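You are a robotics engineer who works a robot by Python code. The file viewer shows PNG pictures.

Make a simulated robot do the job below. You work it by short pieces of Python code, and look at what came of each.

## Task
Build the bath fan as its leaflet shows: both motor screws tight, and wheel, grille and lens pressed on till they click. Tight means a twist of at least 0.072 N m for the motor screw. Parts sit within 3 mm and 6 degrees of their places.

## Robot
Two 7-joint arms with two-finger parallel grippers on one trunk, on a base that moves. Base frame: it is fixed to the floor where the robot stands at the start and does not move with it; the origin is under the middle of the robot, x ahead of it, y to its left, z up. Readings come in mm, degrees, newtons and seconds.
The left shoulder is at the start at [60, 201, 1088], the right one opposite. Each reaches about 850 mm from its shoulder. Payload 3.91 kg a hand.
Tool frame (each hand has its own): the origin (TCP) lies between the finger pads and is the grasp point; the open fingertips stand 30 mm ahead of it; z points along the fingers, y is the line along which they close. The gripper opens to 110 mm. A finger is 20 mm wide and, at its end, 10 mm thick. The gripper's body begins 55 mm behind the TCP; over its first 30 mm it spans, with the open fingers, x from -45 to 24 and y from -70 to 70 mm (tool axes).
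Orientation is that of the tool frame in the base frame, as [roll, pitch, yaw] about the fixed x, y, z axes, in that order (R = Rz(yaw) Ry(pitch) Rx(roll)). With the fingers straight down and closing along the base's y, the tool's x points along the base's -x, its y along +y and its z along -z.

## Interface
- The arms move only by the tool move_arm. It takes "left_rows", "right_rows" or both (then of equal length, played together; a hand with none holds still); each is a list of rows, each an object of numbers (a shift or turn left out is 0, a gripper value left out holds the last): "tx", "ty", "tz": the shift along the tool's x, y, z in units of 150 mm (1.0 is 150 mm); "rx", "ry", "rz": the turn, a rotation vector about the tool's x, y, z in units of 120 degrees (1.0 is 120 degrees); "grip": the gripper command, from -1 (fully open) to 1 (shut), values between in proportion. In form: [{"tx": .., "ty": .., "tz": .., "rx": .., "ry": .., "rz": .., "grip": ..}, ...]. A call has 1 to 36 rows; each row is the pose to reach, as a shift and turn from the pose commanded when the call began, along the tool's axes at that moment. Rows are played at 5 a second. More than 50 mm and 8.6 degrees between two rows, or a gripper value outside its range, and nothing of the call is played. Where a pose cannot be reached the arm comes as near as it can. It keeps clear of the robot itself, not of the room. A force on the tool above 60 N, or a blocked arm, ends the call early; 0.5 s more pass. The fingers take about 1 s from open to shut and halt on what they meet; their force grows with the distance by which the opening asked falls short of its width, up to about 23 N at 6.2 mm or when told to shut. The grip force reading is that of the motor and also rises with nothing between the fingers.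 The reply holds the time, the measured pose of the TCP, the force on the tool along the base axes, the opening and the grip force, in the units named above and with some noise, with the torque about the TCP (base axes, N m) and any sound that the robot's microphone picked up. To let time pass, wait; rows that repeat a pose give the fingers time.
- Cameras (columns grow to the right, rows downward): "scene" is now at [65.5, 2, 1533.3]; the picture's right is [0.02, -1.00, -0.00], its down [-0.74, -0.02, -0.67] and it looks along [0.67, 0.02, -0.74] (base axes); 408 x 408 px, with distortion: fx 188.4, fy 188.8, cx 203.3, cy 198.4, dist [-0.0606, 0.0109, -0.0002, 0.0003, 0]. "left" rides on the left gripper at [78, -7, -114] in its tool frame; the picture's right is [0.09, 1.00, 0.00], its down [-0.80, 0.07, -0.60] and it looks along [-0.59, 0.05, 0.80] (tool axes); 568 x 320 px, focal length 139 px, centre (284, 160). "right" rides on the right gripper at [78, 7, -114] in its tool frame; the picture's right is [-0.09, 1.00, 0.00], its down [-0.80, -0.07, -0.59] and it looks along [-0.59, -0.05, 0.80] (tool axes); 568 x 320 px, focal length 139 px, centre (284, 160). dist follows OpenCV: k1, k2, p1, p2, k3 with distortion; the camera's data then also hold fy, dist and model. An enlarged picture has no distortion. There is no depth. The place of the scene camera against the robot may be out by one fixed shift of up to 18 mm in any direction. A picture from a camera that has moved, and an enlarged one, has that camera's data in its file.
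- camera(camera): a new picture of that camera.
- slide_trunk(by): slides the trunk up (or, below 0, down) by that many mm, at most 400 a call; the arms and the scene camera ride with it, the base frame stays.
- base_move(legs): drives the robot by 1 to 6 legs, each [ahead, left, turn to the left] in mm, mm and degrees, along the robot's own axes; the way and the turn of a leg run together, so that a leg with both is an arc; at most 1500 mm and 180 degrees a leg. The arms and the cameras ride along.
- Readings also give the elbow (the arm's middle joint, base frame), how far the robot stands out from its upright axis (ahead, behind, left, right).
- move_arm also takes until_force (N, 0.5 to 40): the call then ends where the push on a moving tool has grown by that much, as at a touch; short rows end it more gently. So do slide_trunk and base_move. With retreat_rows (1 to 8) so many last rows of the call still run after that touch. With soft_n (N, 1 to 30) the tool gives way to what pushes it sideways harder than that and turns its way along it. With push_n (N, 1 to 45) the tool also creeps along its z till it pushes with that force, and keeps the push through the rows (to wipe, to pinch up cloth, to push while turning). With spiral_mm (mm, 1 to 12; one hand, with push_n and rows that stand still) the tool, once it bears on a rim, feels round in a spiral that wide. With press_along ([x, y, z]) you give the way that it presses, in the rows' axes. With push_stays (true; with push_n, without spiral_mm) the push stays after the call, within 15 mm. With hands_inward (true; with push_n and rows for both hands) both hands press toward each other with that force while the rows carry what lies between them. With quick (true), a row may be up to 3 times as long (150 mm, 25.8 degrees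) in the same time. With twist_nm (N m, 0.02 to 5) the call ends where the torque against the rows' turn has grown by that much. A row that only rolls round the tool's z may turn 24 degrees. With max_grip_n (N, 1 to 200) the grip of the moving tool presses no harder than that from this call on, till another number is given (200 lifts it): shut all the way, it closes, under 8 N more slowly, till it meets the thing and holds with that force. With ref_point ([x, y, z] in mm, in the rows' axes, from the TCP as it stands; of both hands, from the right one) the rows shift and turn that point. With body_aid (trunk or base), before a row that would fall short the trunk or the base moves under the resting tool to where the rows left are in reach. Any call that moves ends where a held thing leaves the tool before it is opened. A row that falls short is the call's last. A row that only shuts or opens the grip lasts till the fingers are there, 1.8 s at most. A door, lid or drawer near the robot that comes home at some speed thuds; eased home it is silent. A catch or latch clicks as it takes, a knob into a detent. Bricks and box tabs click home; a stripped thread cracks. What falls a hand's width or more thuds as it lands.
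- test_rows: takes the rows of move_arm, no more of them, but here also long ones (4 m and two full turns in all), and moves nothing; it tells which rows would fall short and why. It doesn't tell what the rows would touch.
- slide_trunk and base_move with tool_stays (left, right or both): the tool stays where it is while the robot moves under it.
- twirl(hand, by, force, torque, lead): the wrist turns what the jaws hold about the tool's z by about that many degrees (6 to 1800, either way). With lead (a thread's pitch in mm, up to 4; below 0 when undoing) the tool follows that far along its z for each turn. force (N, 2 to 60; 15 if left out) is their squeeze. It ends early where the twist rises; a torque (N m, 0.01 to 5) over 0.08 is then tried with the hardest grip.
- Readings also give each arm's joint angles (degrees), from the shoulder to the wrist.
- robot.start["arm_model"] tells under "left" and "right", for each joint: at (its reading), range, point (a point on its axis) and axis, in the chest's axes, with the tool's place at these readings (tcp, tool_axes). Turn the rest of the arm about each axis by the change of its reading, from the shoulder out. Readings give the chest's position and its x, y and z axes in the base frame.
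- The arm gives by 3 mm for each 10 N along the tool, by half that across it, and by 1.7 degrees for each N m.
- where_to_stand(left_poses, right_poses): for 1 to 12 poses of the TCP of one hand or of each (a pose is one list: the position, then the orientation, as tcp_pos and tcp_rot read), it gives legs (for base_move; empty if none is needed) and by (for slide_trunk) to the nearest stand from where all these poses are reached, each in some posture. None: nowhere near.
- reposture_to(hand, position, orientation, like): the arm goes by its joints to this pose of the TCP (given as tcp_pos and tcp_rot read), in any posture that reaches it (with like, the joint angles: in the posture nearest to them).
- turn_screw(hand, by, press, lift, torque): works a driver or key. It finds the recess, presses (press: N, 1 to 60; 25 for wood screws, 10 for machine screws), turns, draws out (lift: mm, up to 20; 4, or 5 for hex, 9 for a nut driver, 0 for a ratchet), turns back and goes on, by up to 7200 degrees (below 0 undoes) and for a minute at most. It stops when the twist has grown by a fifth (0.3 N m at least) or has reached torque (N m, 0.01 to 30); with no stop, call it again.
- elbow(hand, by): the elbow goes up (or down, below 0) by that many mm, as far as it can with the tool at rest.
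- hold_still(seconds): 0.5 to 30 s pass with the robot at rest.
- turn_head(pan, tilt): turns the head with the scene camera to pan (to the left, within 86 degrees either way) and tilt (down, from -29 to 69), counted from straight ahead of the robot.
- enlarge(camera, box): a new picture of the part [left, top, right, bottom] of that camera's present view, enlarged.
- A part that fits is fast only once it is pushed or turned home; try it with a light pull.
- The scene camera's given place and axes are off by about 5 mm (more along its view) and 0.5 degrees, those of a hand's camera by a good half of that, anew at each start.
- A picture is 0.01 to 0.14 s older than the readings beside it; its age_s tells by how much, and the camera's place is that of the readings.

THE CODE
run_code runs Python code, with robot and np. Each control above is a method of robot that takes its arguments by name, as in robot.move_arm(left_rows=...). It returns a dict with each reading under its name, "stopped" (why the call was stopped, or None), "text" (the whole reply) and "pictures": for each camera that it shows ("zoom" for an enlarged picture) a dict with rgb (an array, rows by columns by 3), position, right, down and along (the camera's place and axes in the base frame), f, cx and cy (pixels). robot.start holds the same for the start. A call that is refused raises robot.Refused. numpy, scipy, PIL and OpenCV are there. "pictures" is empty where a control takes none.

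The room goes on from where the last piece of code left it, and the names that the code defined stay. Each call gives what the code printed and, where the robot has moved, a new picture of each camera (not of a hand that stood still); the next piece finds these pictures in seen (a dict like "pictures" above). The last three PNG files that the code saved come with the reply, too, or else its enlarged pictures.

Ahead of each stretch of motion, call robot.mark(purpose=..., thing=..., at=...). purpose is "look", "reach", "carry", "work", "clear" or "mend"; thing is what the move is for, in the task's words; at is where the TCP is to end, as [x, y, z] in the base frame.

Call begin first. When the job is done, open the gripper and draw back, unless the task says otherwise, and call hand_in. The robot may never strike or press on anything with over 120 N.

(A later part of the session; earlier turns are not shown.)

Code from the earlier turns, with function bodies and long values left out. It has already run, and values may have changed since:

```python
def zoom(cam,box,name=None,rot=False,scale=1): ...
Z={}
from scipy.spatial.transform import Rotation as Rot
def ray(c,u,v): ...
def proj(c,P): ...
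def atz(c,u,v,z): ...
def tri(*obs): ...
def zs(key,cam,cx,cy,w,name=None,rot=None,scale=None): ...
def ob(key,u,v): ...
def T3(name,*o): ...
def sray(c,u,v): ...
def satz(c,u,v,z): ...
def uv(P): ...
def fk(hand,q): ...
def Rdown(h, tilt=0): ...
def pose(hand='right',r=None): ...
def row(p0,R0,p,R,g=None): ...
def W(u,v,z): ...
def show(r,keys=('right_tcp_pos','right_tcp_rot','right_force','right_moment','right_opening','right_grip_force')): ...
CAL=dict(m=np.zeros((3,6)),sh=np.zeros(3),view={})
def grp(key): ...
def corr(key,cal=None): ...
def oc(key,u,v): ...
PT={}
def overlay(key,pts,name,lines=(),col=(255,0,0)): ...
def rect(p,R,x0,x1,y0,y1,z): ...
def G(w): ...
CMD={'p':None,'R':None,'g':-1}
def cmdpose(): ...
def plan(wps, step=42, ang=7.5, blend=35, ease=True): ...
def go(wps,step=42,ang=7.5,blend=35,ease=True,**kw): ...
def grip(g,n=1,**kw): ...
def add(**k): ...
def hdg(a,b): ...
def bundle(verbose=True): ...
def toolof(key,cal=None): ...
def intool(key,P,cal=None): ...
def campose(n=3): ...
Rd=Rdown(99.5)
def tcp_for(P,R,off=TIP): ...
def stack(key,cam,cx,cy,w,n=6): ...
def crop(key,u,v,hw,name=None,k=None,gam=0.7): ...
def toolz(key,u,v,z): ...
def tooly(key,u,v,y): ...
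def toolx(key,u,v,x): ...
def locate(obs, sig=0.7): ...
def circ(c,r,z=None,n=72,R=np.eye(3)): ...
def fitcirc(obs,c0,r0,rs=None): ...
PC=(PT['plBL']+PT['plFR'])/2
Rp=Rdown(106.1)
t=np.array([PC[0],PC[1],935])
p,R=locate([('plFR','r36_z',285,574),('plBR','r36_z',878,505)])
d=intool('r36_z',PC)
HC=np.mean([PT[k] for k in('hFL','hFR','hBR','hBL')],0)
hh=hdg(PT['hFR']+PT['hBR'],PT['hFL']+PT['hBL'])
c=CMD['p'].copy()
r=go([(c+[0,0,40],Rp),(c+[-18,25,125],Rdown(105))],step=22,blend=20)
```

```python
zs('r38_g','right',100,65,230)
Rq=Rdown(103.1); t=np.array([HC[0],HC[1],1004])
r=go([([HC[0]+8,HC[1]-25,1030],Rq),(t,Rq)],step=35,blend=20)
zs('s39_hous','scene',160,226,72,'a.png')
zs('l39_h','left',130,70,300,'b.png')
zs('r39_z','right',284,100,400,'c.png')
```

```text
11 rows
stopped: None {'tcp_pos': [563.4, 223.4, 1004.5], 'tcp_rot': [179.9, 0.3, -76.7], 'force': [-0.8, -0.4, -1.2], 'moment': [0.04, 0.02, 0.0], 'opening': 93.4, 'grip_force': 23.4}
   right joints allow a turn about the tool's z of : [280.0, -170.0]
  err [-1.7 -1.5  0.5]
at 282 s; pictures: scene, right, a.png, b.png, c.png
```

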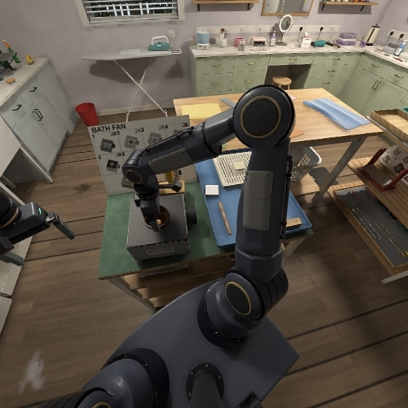

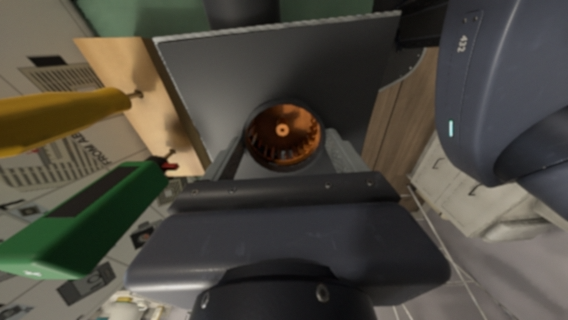

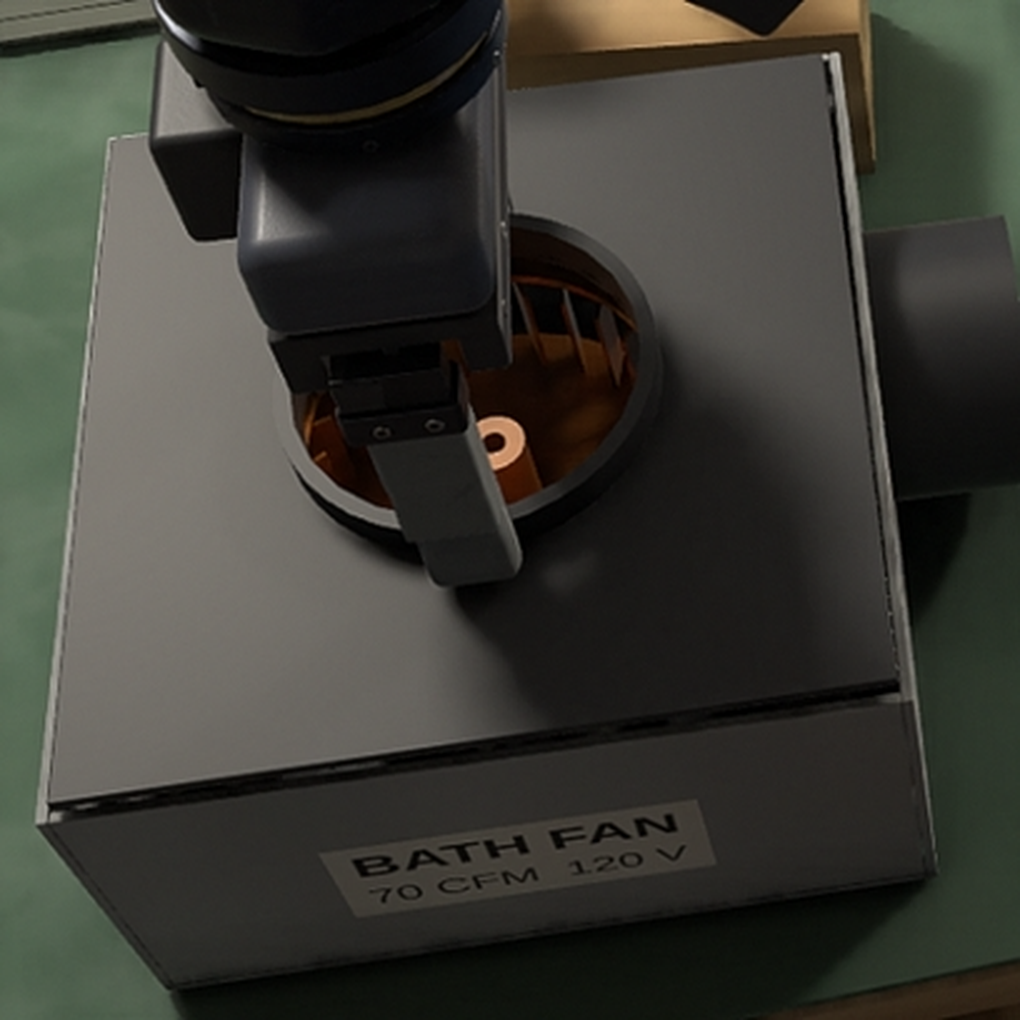

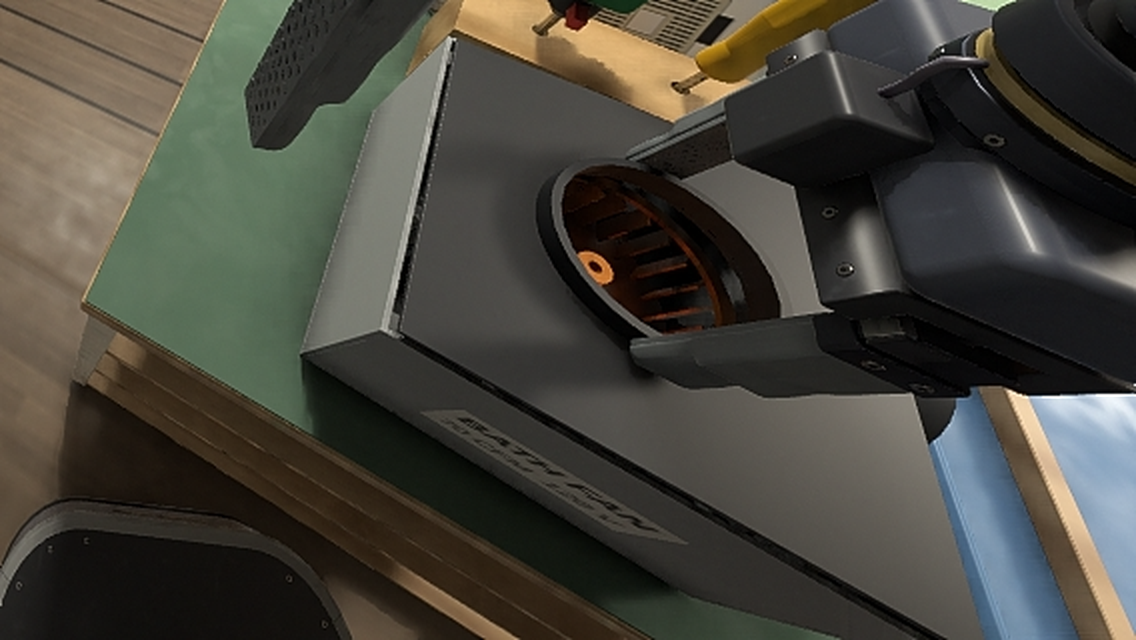

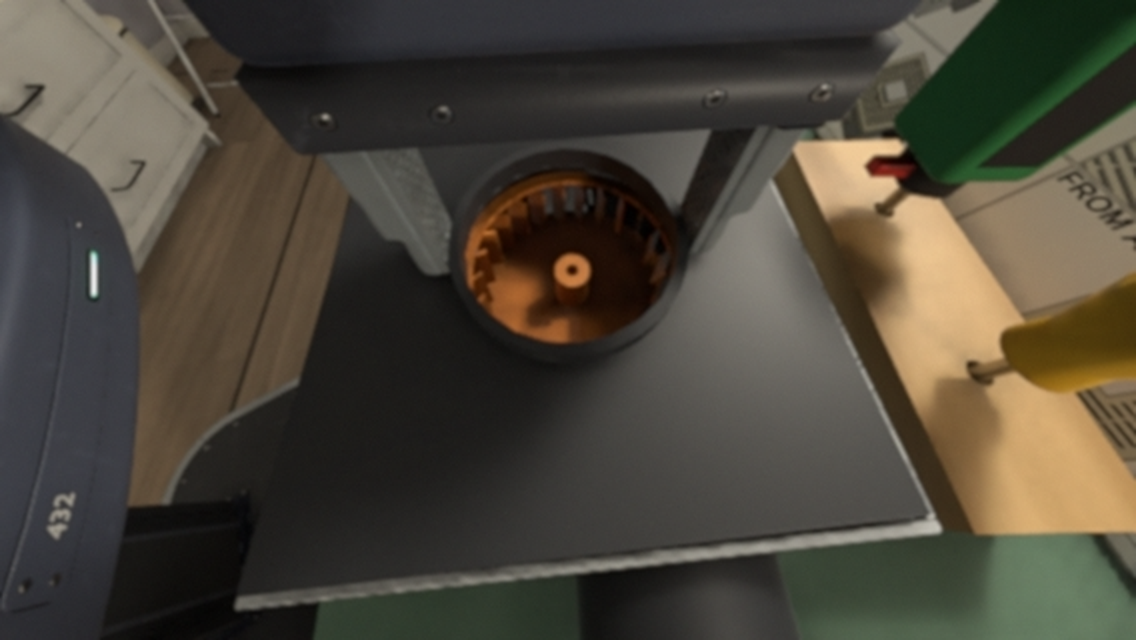

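```python
locate([('hFL','s39_hous',36,825),('hBR','s39_hous',839,53),('hFR','s39_hous',914,700)])
locate([('hFL','l39_h',382,330),('hBL','l39_h',449,37)])
locate([('hFR','r39_z',233,611),('hBR','r39_z',942,530)])
FL=tri(oc('s39_hous',48,803),oc('l39_h',403,333)); FR=tri(oc('s39_hous',898,679),oc('r39_z',239,595)); BR=tri(oc('s39_hous',822,54),oc('r39_z',929,513)); BL=tri(oc('s39_hous',112,139),oc('l39_h',457,38))
print(FL,FR,BR,BL); cc=(FL[0]+FR[0]+BR[0]+BL[0])/4; print(cc,HC-cc,hdg(FR[0]+BR[0],FL[0]+BL[0]),hdg(FL[0]+FR[0],BL[0]+BR[0]))
```

```text
locate s39 [-0.25 -0.14 -0.32 -0.04 -0.05  0.13] [ 0.16  0.05 -0.23 -0.17  0.06  0.13]
locate l39 [-2.34  0.46  0.93  0.01  0.07  0.2 ] [-0.12 -0.23  0.21  0.22]
locate r39 [-0.51 -0.25 -0.   -0.    0.   -0.1 ] [ 0.02  0.08 -0.   -0.08]
(array([447.1, 294.6, 971.8]), [0.1, 0.1]) (array([493.2, 108.7, 968.8]), [0.3, 0.3]) (array([678.5, 153.6, 970.2]), [0.2, 0.2]) (array([636.2, 341.6, 968.7]), [0.3, 0.3])
[563.75  224.625 969.875] [ 1.39234849  0.2703562  -6.24186272] 103.30200063087044 13.79112932899211
at 282 s; pictures: none, as the robot has not moved
```

```python
Rq=Rdown(102.85); c39=CMD['p']+[1.2,0.1,0]
robot.mark(purpose='carry',thing='inlet plate',at=[HC[0],HC[1],990])
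r=go([(c39+[0,0,-2],Rq),(c39+[0,0,-17],Rq)],step=2,ease=False,blend=1,until_force=4)
zs('s40_hous','scene',160,226,72,'a.png')
zs('l40_h','left',130,70,300,'b.png')
zs('r40_z','right',284,100,400,'c.png')
```

```text
9 rows
stopped: stopped in row 9 (right hand): the force on the tool changed by as much as was asked; the commanded pose now lies on the row's line, as far along as the tool got {'tcp_pos': [565.9, 225.1, 991.9], 'tcp_rot': [179.9, 0.3, -77.1], 'force': [-0.1, 0.0, 0.5], 'moment': [-0.07, -0.08, -0.05], 'opening': 93.4, 'grip_force': 22.7}
   right joints allow a turn about the tool's z of : [280.0, -170.0]
   stopped in row 9 (right hand) : the force on the tool changed by as much as was asked; the commanded pose now lies on the row's line, as far along as the tool got
at 284 s; pictures: scene, right, a.png, b.png, c.png
```

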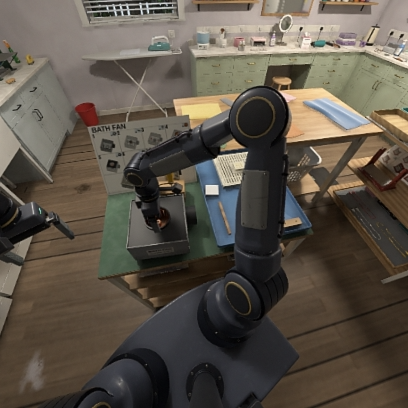

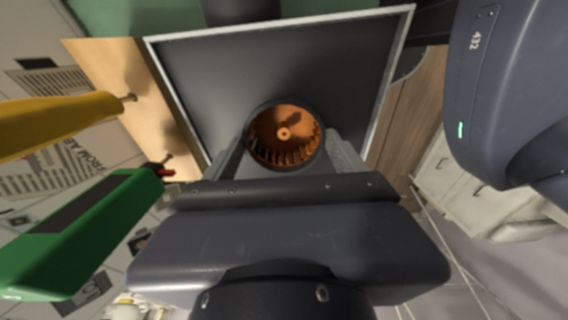

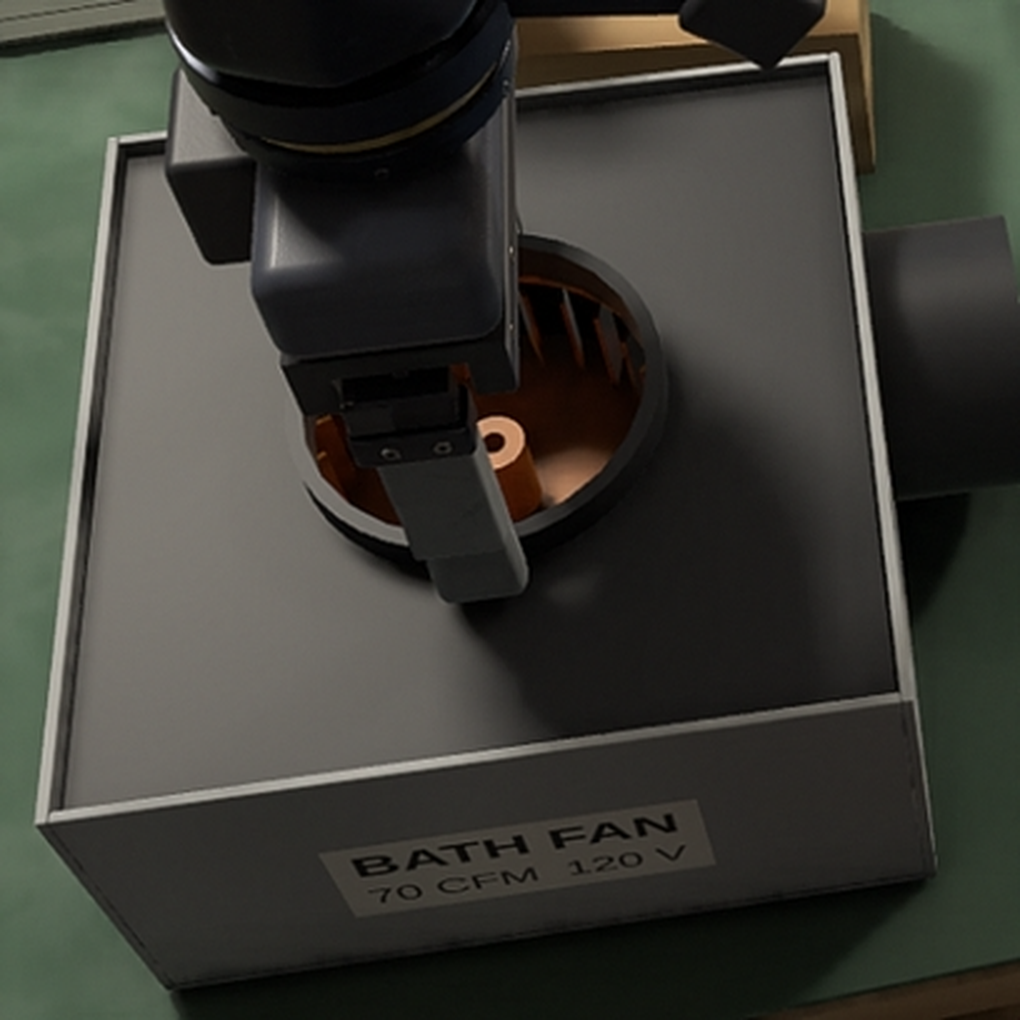

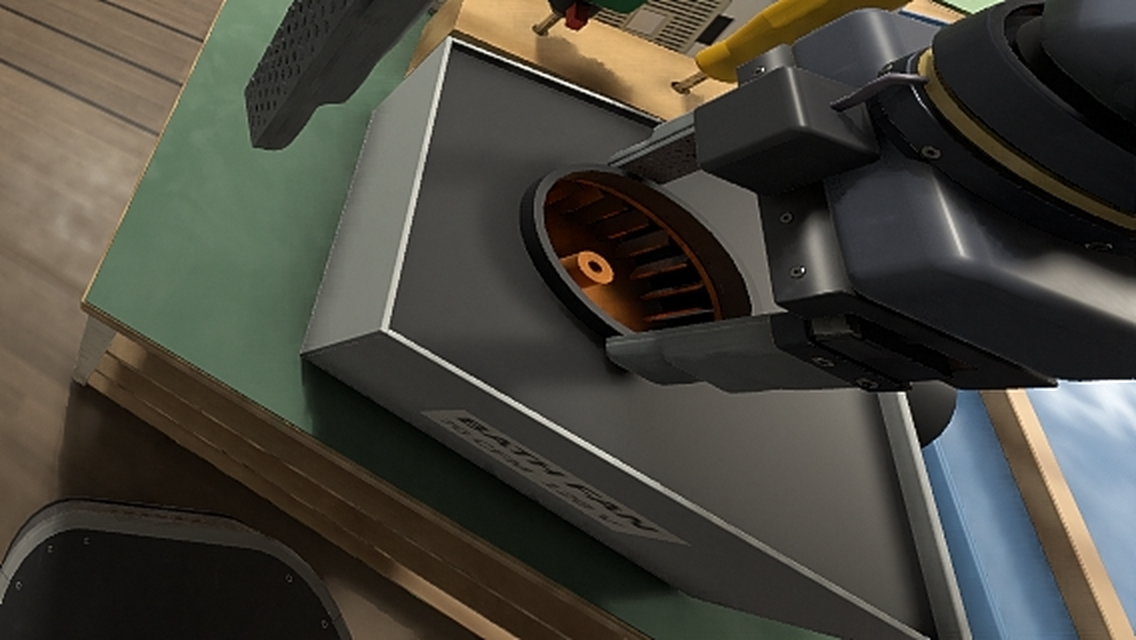

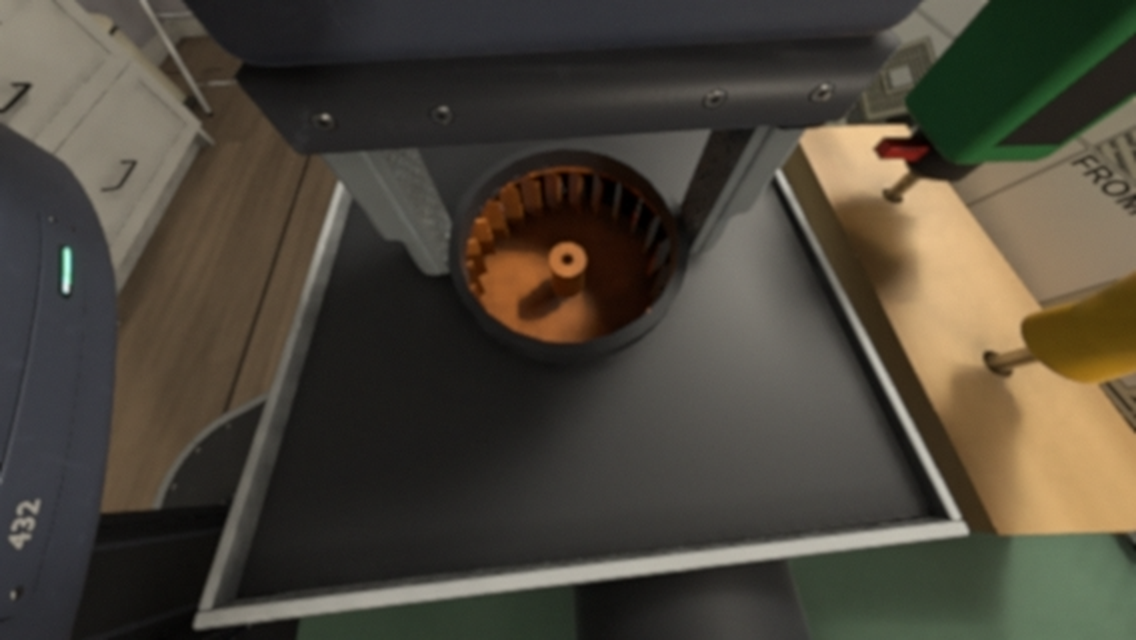

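```python
locate([('plBL','s31_tray',206,550),('plBR','s31_tray',582,486),('lensBL','s31_tray',141,421),('lensFR','s31_tray',259,506)])
led=tri(oc('s31_tray',445,241),oc('r38_z',1121,478)); print(led,PT['led'])
GC={k:atz(*oc('s31_tray',*q),884) for k,q in dict(BL=(203,160),BR=(556,113),FL=(300,430),FR=(706,366)).items()}; print(GC)
print(np.mean(list(GC.values()),0),hdg(GC['FL'],GC['BL']),hdg(GC['FR'],GC['BR']),hdg(GC['BR'],GC['BL']),hdg(GC['FR'],GC['FL']),np.linalg.norm(GC['FL']-GC['FR']))
zs('s40_tray','scene',235,180,90,'a.png')
overlay('r38_g',[led[0]],'b.png')
```

```text
locate s31 [ 0.46 -0.   -0.6   0.05  0.01 -0.08] [-0.05 -0.06 -0.11  0.1   0.27 -0.06 -0.11  0.02]
(array([930.1, -87.1, 906.7]), [0.9, 0.9]) [941.03940839 -95.44935444 897.91997449]
{'BL': array([1014.9814332,   45.5876956,  884.       ]), 'BR': array([1072.58048893, -162.48671423,  884.        ]), 'FL': array([807.74977283, -12.11702248, 884.        ]), 'FR': array([ 867.12658547, -222.49041185,  884.        ])}
[940.60957011 -87.87661324 884.        ] 15.560133860512613 16.280671510575605 105.47312660153669 105.76144824054347 218.5922433066203
at 284 s; pictures: a.png, b.png
```

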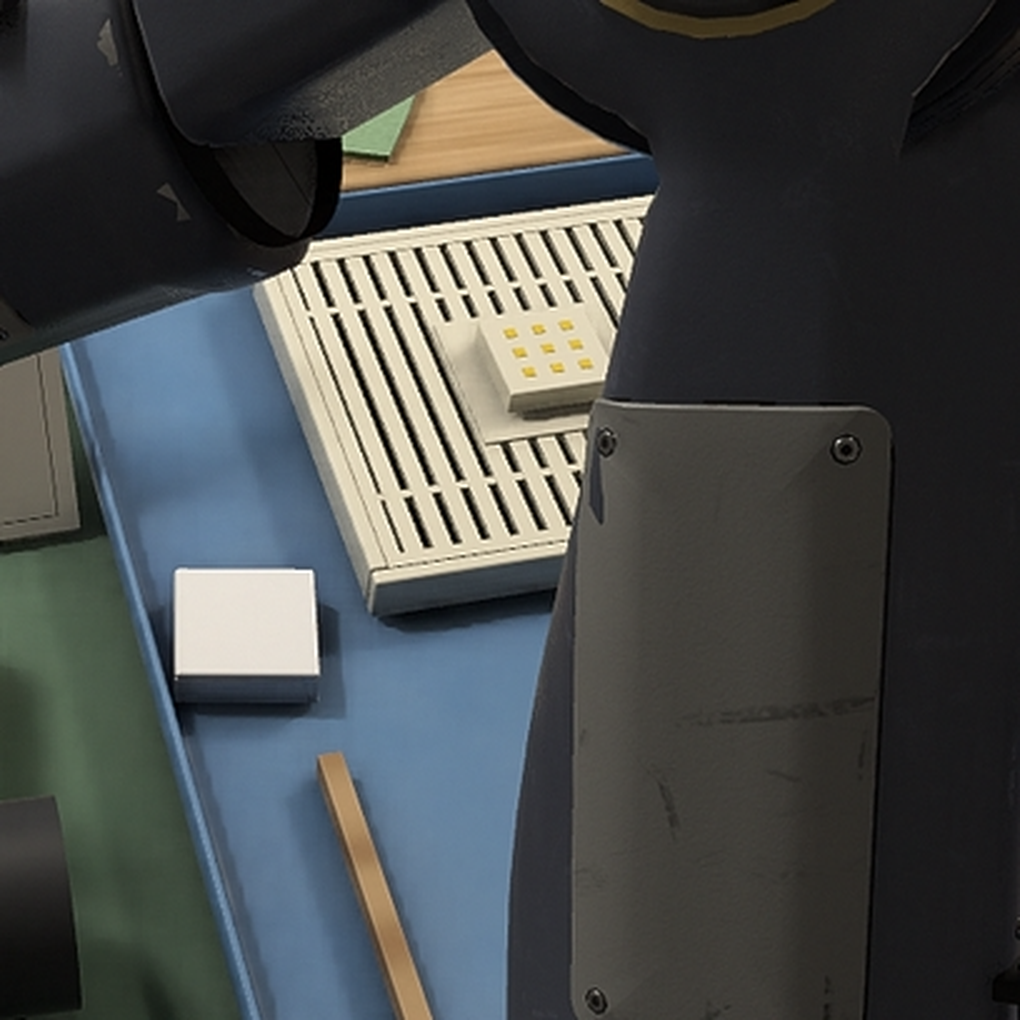

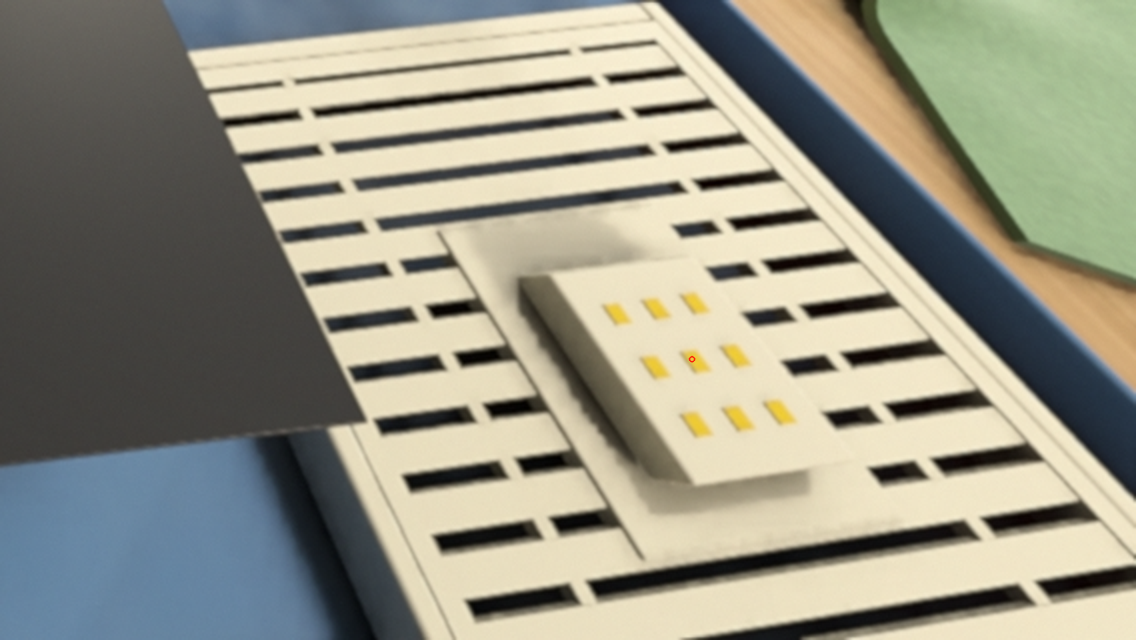

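```python
robot.mark(purpose='clear',thing='inlet plate',at=[565,225,1030])
r=grip(G(106))
CMD['p']=np.array([c39[0]-0.3,c39[1],(r['right_tcp_pos'][2]+campose(1)[0][2])/2]); CMD['R']=Rq
Rg=Rdown(105.8); t=np.array([941,-88.3,948])
robot.mark(purpose='reach',thing='grille',at=[941,-88.3,916])
r=go([([566,224,1025],Rq),([590,160,1045],Rq),([720,-20,1030],Rg,G(74)),(t+[-15,0,35],Rg),(t,Rg)],blend=40)
zs('r41_z','right',284,100,400,'a.png')
zs('r41_y','right',284,125,160,'b.png')
zs('s41_hous','scene',160,226,72,'c.png')
```

```text
stopped: None {'tcp_pos': [565.6, 225.5, 991.6], 'tcp_rot': [179.9, 0.3, -77.2], 'force': [-0.2, -0.4, 0.1], 'moment': [0.03, -0.01, 0.01], 'opening': 106.7, 'grip_force': 0.0}
   left_mean force : [-0.01, -0.26, 0.07]
   right_mean force : [0.21, 0.02, 0.09]
   right joints allow a turn about the tool's z of : [280.0, -170.0]
17 rows
stopped: None {'tcp_pos': [939.5, -86.5, 946.6], 'tcp_rot': [-179.8, 0.2, -74.2], 'force': [-0.7, -0.2, 0.0], 'moment': [0.01, 0.01, -0.04], 'opening': 74.5, 'grip_force': 0.1}
   right joints allow a turn about the tool's z of : [290.0, -80.0]
  err [-1.5  1.8 -1.4]
at 290 s; pictures: scene, right, a.png, b.png, c.png
```

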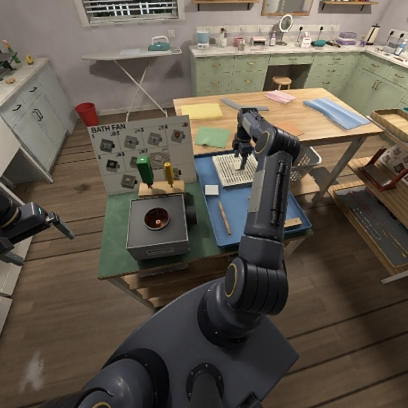

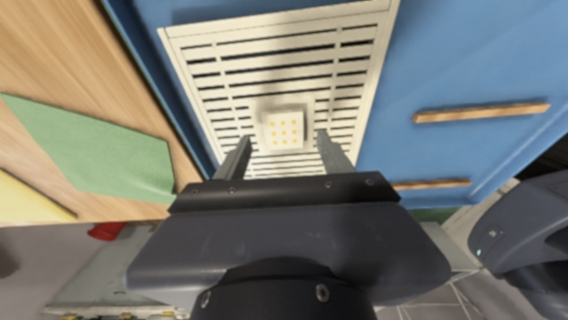

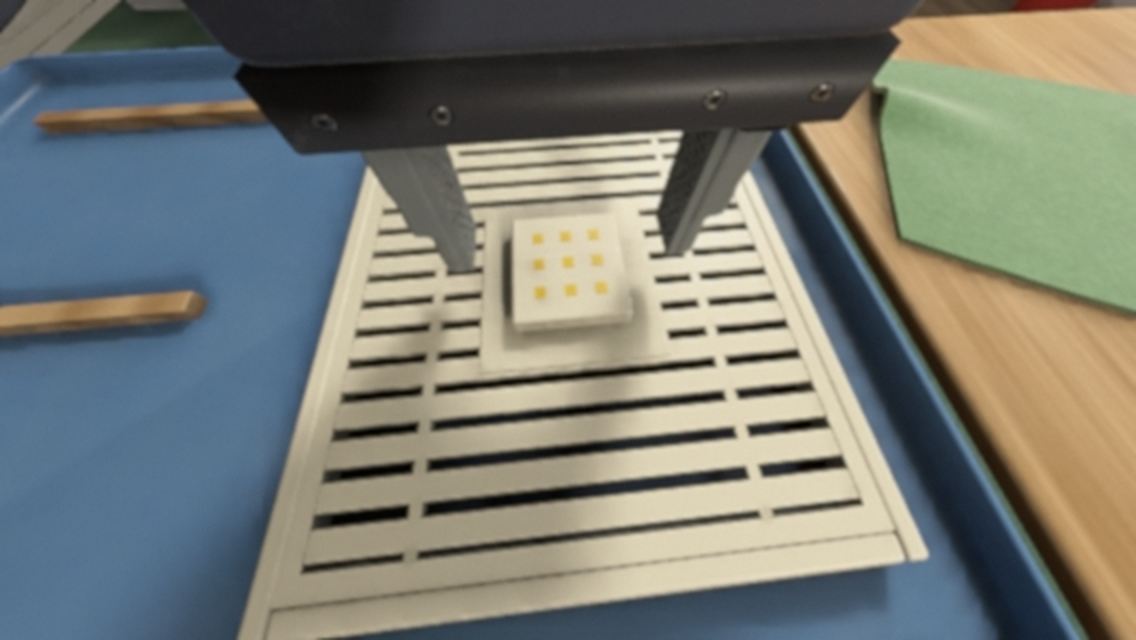

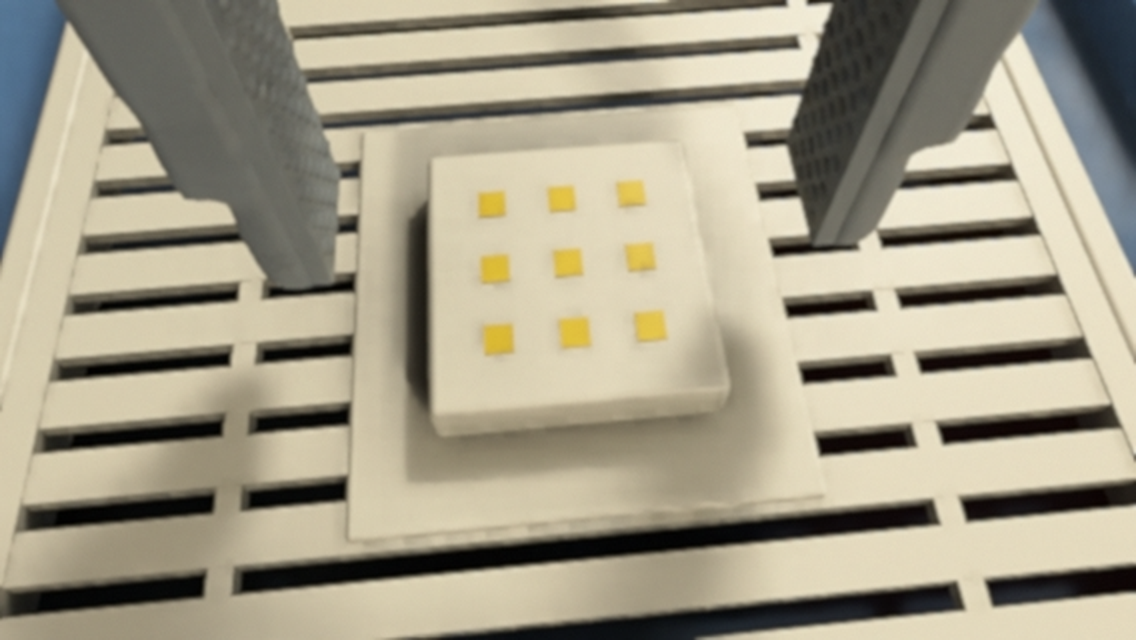

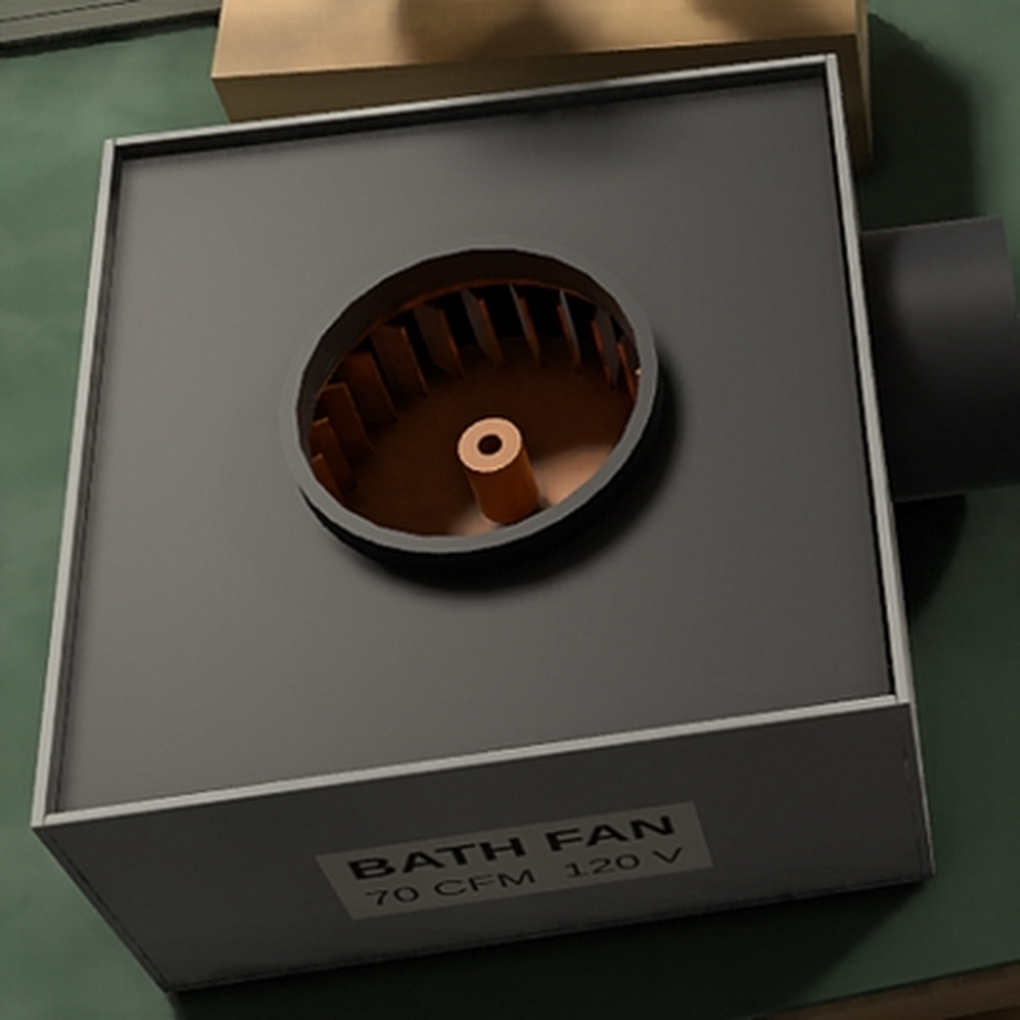

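```python
led=tri(oc('s31_tray',445,241),oc('r38_g',695,361),oc('r41_y',568,263)); d=intool('r41_y',led[0]); print(led,d)
z=led[0][2]; print(hdg(atz(*oc('r41_y',495,268),z),atz(*oc('r41_y',640,257),z)),hdg(atz(*oc('r41_z',270,611),884),atz(*oc('r41_z',895,531),884)))
print('block',[intool('r41_y',atz(*oc('r41_y',*q),z-.7)).round(1) for q in [(431,158),(682,141),(728,385),(433,413)]])
print('BR corner',tri(oc('s31_tray',556,113),oc('r41_z',929,558)),'base',tri(oc('r38_g',644,559),oc('r41_y',349,540)))
assert np.abs(d[:2]).max()<5
c=CMD['p']+Rg@np.array([d[0]*.7,d[1]*.7,d[2]+12.5-30])
robot.mark(purpose='reach',thing='grille',at=list(c))
r=go([(c+[0,0,14],Rg),(c,Rg)],step=5,blend=4,ease=False,until_force=2.5)
r=grip(1); cg=c
zs('r42_z','right',284,100,400,'a.png')
```

```text
(array([939.4, -87. , 898.4]), [1.9, 1.2, 0.9]) [ 1.19143739  1.40117409 48.27567961]
15.99117728910691 16.386331282973103
block [array([-23.6,  25.1,  49. ]), array([-23.7, -23.7,  49.3]), array([ 24.5, -24.2,  49. ]), array([25.2, 24.7, 48.7])]
BR corner (array([1075.3, -161.6,  883. ]), [1.6, 1.6]) base (array([ 913.3, -135.1,  885.2]), [0.4, 0.4])
7 rows
stopped: None {'tcp_pos': [939.7, -87.4, 917.1], 'tcp_rot': [-179.9, 0.2, -74.2], 'force': [-0.3, -1.1, 1.0], 'moment': [-0.01, 0.02, 0.01], 'opening': 74.5, 'grip_force': 0.1}
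   right joints allow a turn about the tool's z of : [290.0, -80.0]
  err [-0.6  2.  -0.1]
stopped: None {'tcp_pos': [939.5, -87.6, 917.1], 'tcp_rot': [-179.9, 0.3, -74.2], 'force': [-1.0, 0.3, 0.4], 'moment': [0.01, -0.06, 0.02], 'opening': 49.5, 'grip_force': 23.1}
   left_mean force : [-0.07, -0.1, -0.14]
   right_mean force : [-0.17, 0.17, 0.98]
   right joints allow a turn about the tool's z of : [290.0, -80.0]
at 293 s; pictures: scene, right, a.png
```

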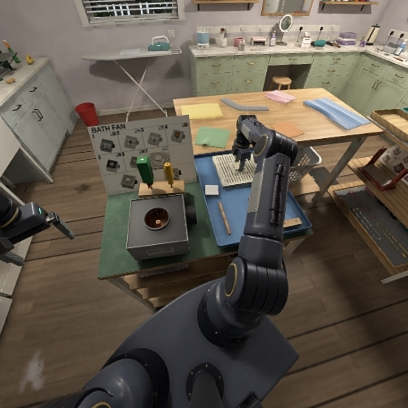

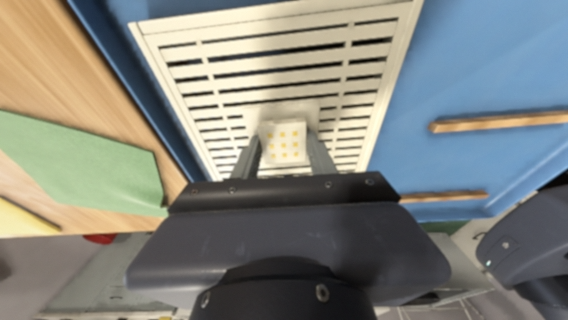

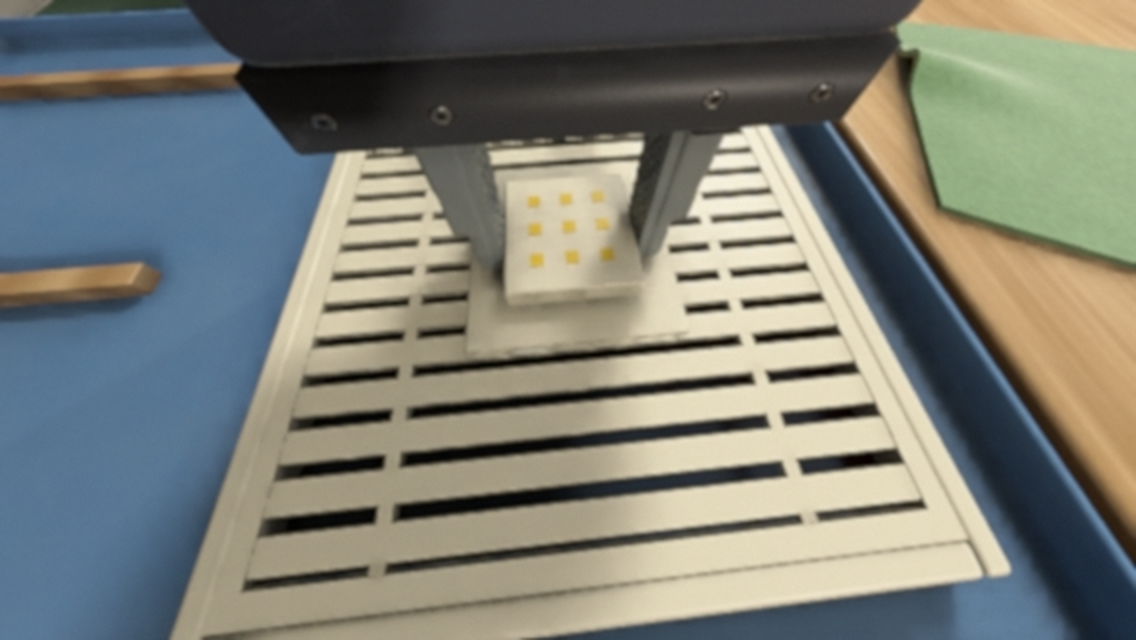

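```python
Rt=Rdown(13.1); t=np.array([HC[0]+0.7,HC[1],1027])
robot.mark(purpose='carry',thing='grille',at=[HC[0],HC[1],1004])
c=CMD['p'].copy()
r=go([(c+[0,0,50],Rg),(W(800,-290,1030),Rdown(85)),(W(625,-190,1058),Rdown(30)),(W(601,20,1058),Rt),(t+[0,0,22],Rt),(t,Rt)],step=36,ang=7,blend=35)
zs('s43_hous','scene',158,226,84,'a.png')
zs('l43_h','left',130,70,300,'b.png')
zs('r43_z','right',284,100,400,'c.png')
```

```text
24 rows
stopped: None {'tcp_pos': [564.0, 226.8, 1027.1], 'tcp_rot': [179.9, 0.0, -166.6], 'force': [0.6, -0.2, -2.7], 'moment': [0.0, 0.01, 0.03], 'opening': 49.5, 'grip_force': 23.0}
   right joints allow a turn about the tool's z of : [190.0, -260.0]
  err [-1.8  1.9  0.1]
at 299 s; pictures: scene, right, a.png, b.png, c.png
```

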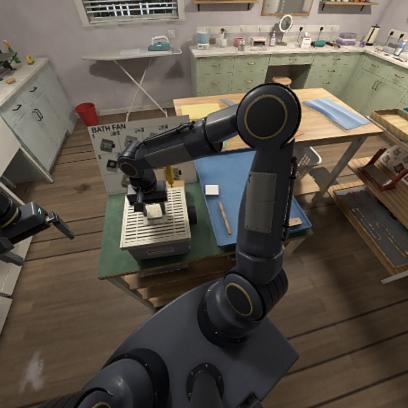

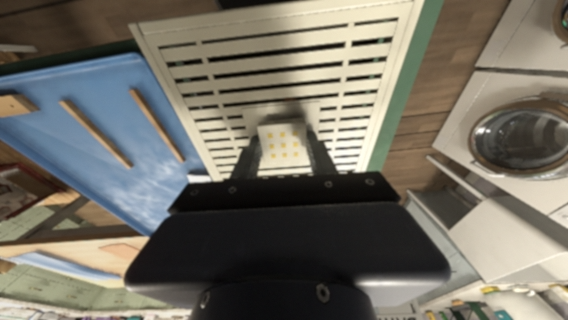

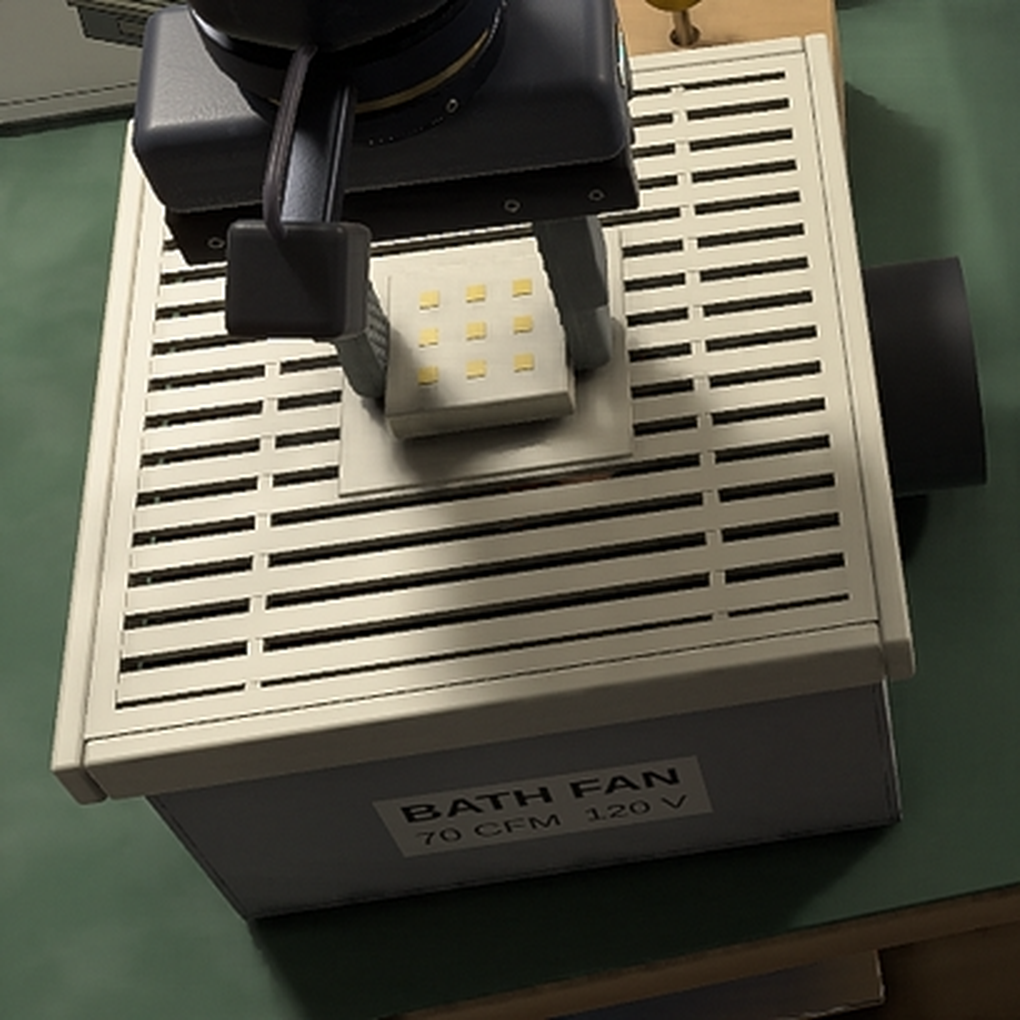

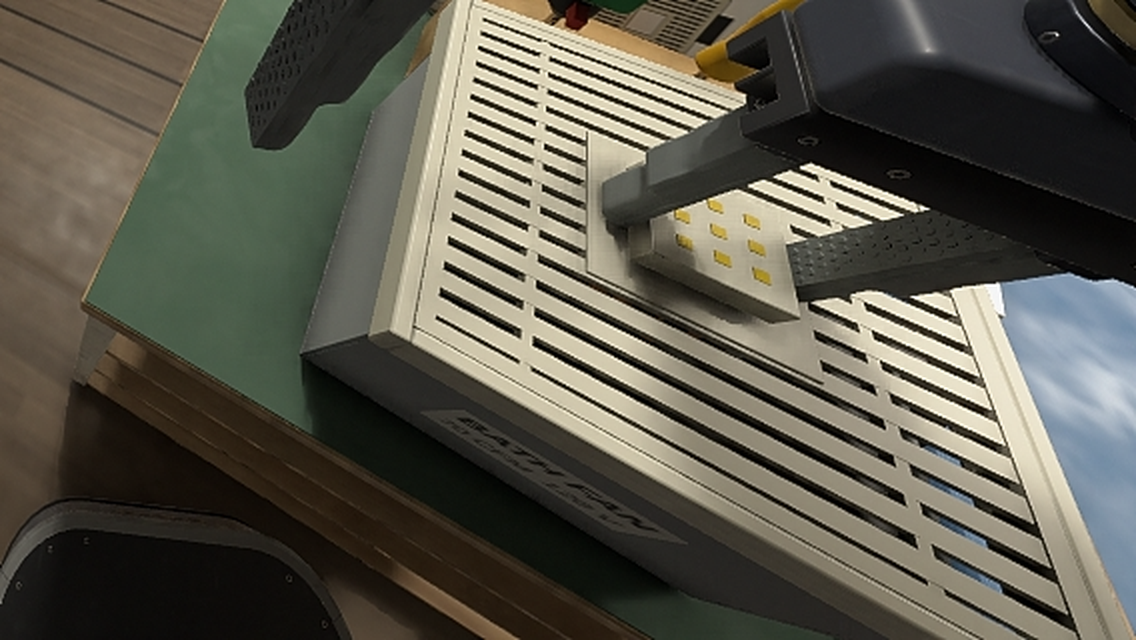

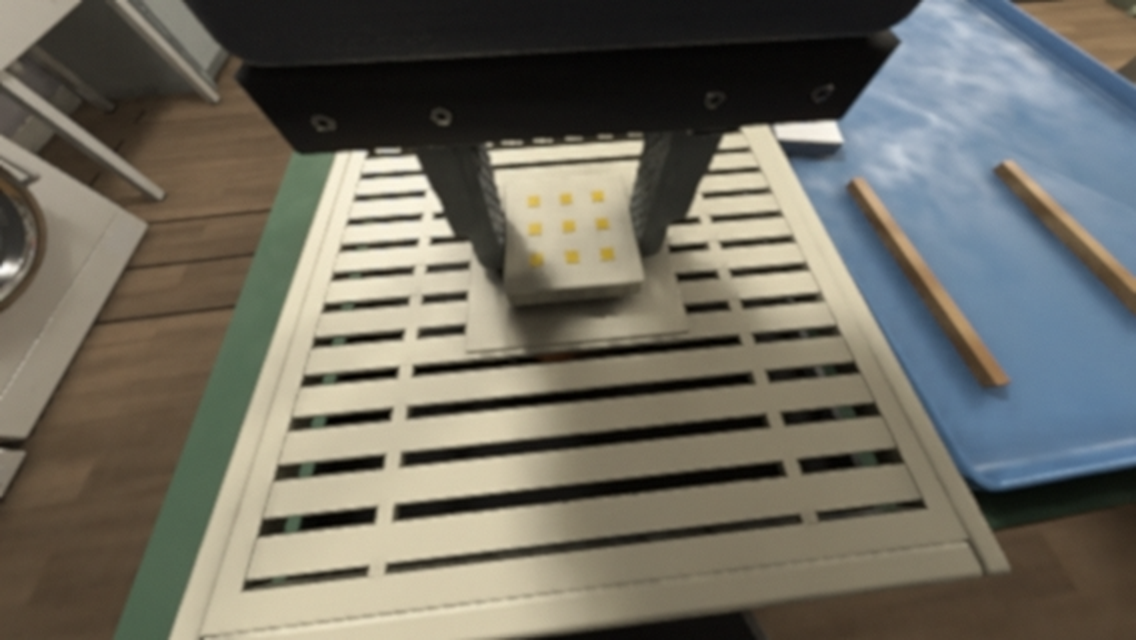

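```python
PT['bFL']=tri(oc('s39_hous',173,988),oc('l39_h',300,354))[0]; PT['bFR']=atz(*oc('s39_hous',937,874),PT['bFL'][2]); PT['yh2']=atz(*oc('l39_h',681,88),PT['yhole'][2]); PT['bBL']=atz(*oc('l39_h',373,113),PT['bFL'][2]); print(PT['bFL'],PT['bFR'],PT['yh2'],PT['bBL'])
locate([('bFL','s43_hous',247,920),('bFR','s43_hous',903,820),('yh2','s43_hous',684,37)])
def samepose(knew,kold):
    a=Z[kold]; b=Z[knew]; w=CAL['view'][grp(kold)]
    Ra=np.array([a['right'],a['down'],a['along']]).T; Rb=np.array([b['right'],b['down'],b['along']]).T
    CAL['view'][grp(knew)]=np.concatenate([a['position']+w[:3]-b['position'],np.degrees((Rot.from_rotvec(np.radians(w[3:]))*Rot.from_matrix(Ra@Rb.T)).as_rotvec())])
samepose('l43_h','l39_h')
led=tri(oc('s43_hous',476,330),oc('l43_h',718,232)); print('led',led,atz(*oc('r43_z',569,227),led[0][2]))
a=tri(oc('s43_hous',338,494),oc('l43_h',586,270)); b=tri(oc('s43_hous',633,455),oc('l43_h',823,381)); print(a,b,hdg(b[0],a[0]))
a=tri(oc('s43_hous',85,739),oc('l43_h',414,325)); z=a[0][2]; b=atz(*oc('s43_hous',877,620),z); cc=atz(*oc('s43_hous',802,52),z); print(a,b,cc,hdg(b,a[0]),hdg(b,cc),(a[0]+cc)/2,np.linalg.norm(a[0]-b),HC)
```

```text
[446.1 299.  857.1] [492.00625734 105.379501   857.1       ] [748.68550372 209.97130913 929.00562385] [640.42092446 344.57178692 857.1       ]
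locate s43 [-1.2  -0.03  0.59 -0.03 -0.09  0.01] [ 0.4   0.36 -0.56  0.12  0.14 -0.49]
led (array([ 564.7,  225.8, 1007.9]), [0.2, 0.2]) [ 564.40498721  225.53149992 1007.9       ]
(array([517. , 255.5, 995. ]), [0.2, 0.2]) (array([536. , 177.6, 995.1]), [0.7, 0.7]) 103.70696100407982
(array([442.2, 300. , 995. ]), [0.3, 0.3]) [490.20513365 103.85198103 995.        ] [686.37505666 152.23796423 995.        ] 103.75220997054065 13.855636268899966 [564.28752833 226.11898211 995.        ] 201.9369659137998 [565.14234849 224.8953562  963.63313728]
at 299 s; pictures: none, as the robot has not moved
```

```python
Rt=Rdown(12.55); c43=CMD['p']+[0.4,-0.5,0]
robot.mark(purpose='carry',thing='grille',at=[HC[0],HC[1],1003])
r=go([(c43+[0,0,-4],Rt),(c43+[0,0,-30],Rt)],step=2.5,ease=False,blend=1,until_force=7)
zs('s44_hous','scene',158,226,84,'a.png')
zs('l44_h','left',130,70,300,'b.png')
```

```text
13 rows
stopped: stopped in row 10 (right hand): the force on the tool changed by as much as was asked; the commanded pose now lies on the row's line, as far along as the tool got {'tcp_pos': [564.8, 224.9, 1010.2], 'tcp_rot': [179.9, 0.6, -167.4], 'force': [-3.8, 1.8, -2.7], 'moment': [0.09, -0.05, 0.04], 'opening': 49.5, 'grip_force': 22.6}
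   right joints allow a turn about the tool's z of : [190.0, -260.0]
   heard : snap
   stopped in row 10 (right hand) : the force on the tool changed by as much as was asked; the commanded pose now lies on the row's line, as far along as the tool got
at 301 s; pictures: scene, right, a.png, b.png
```

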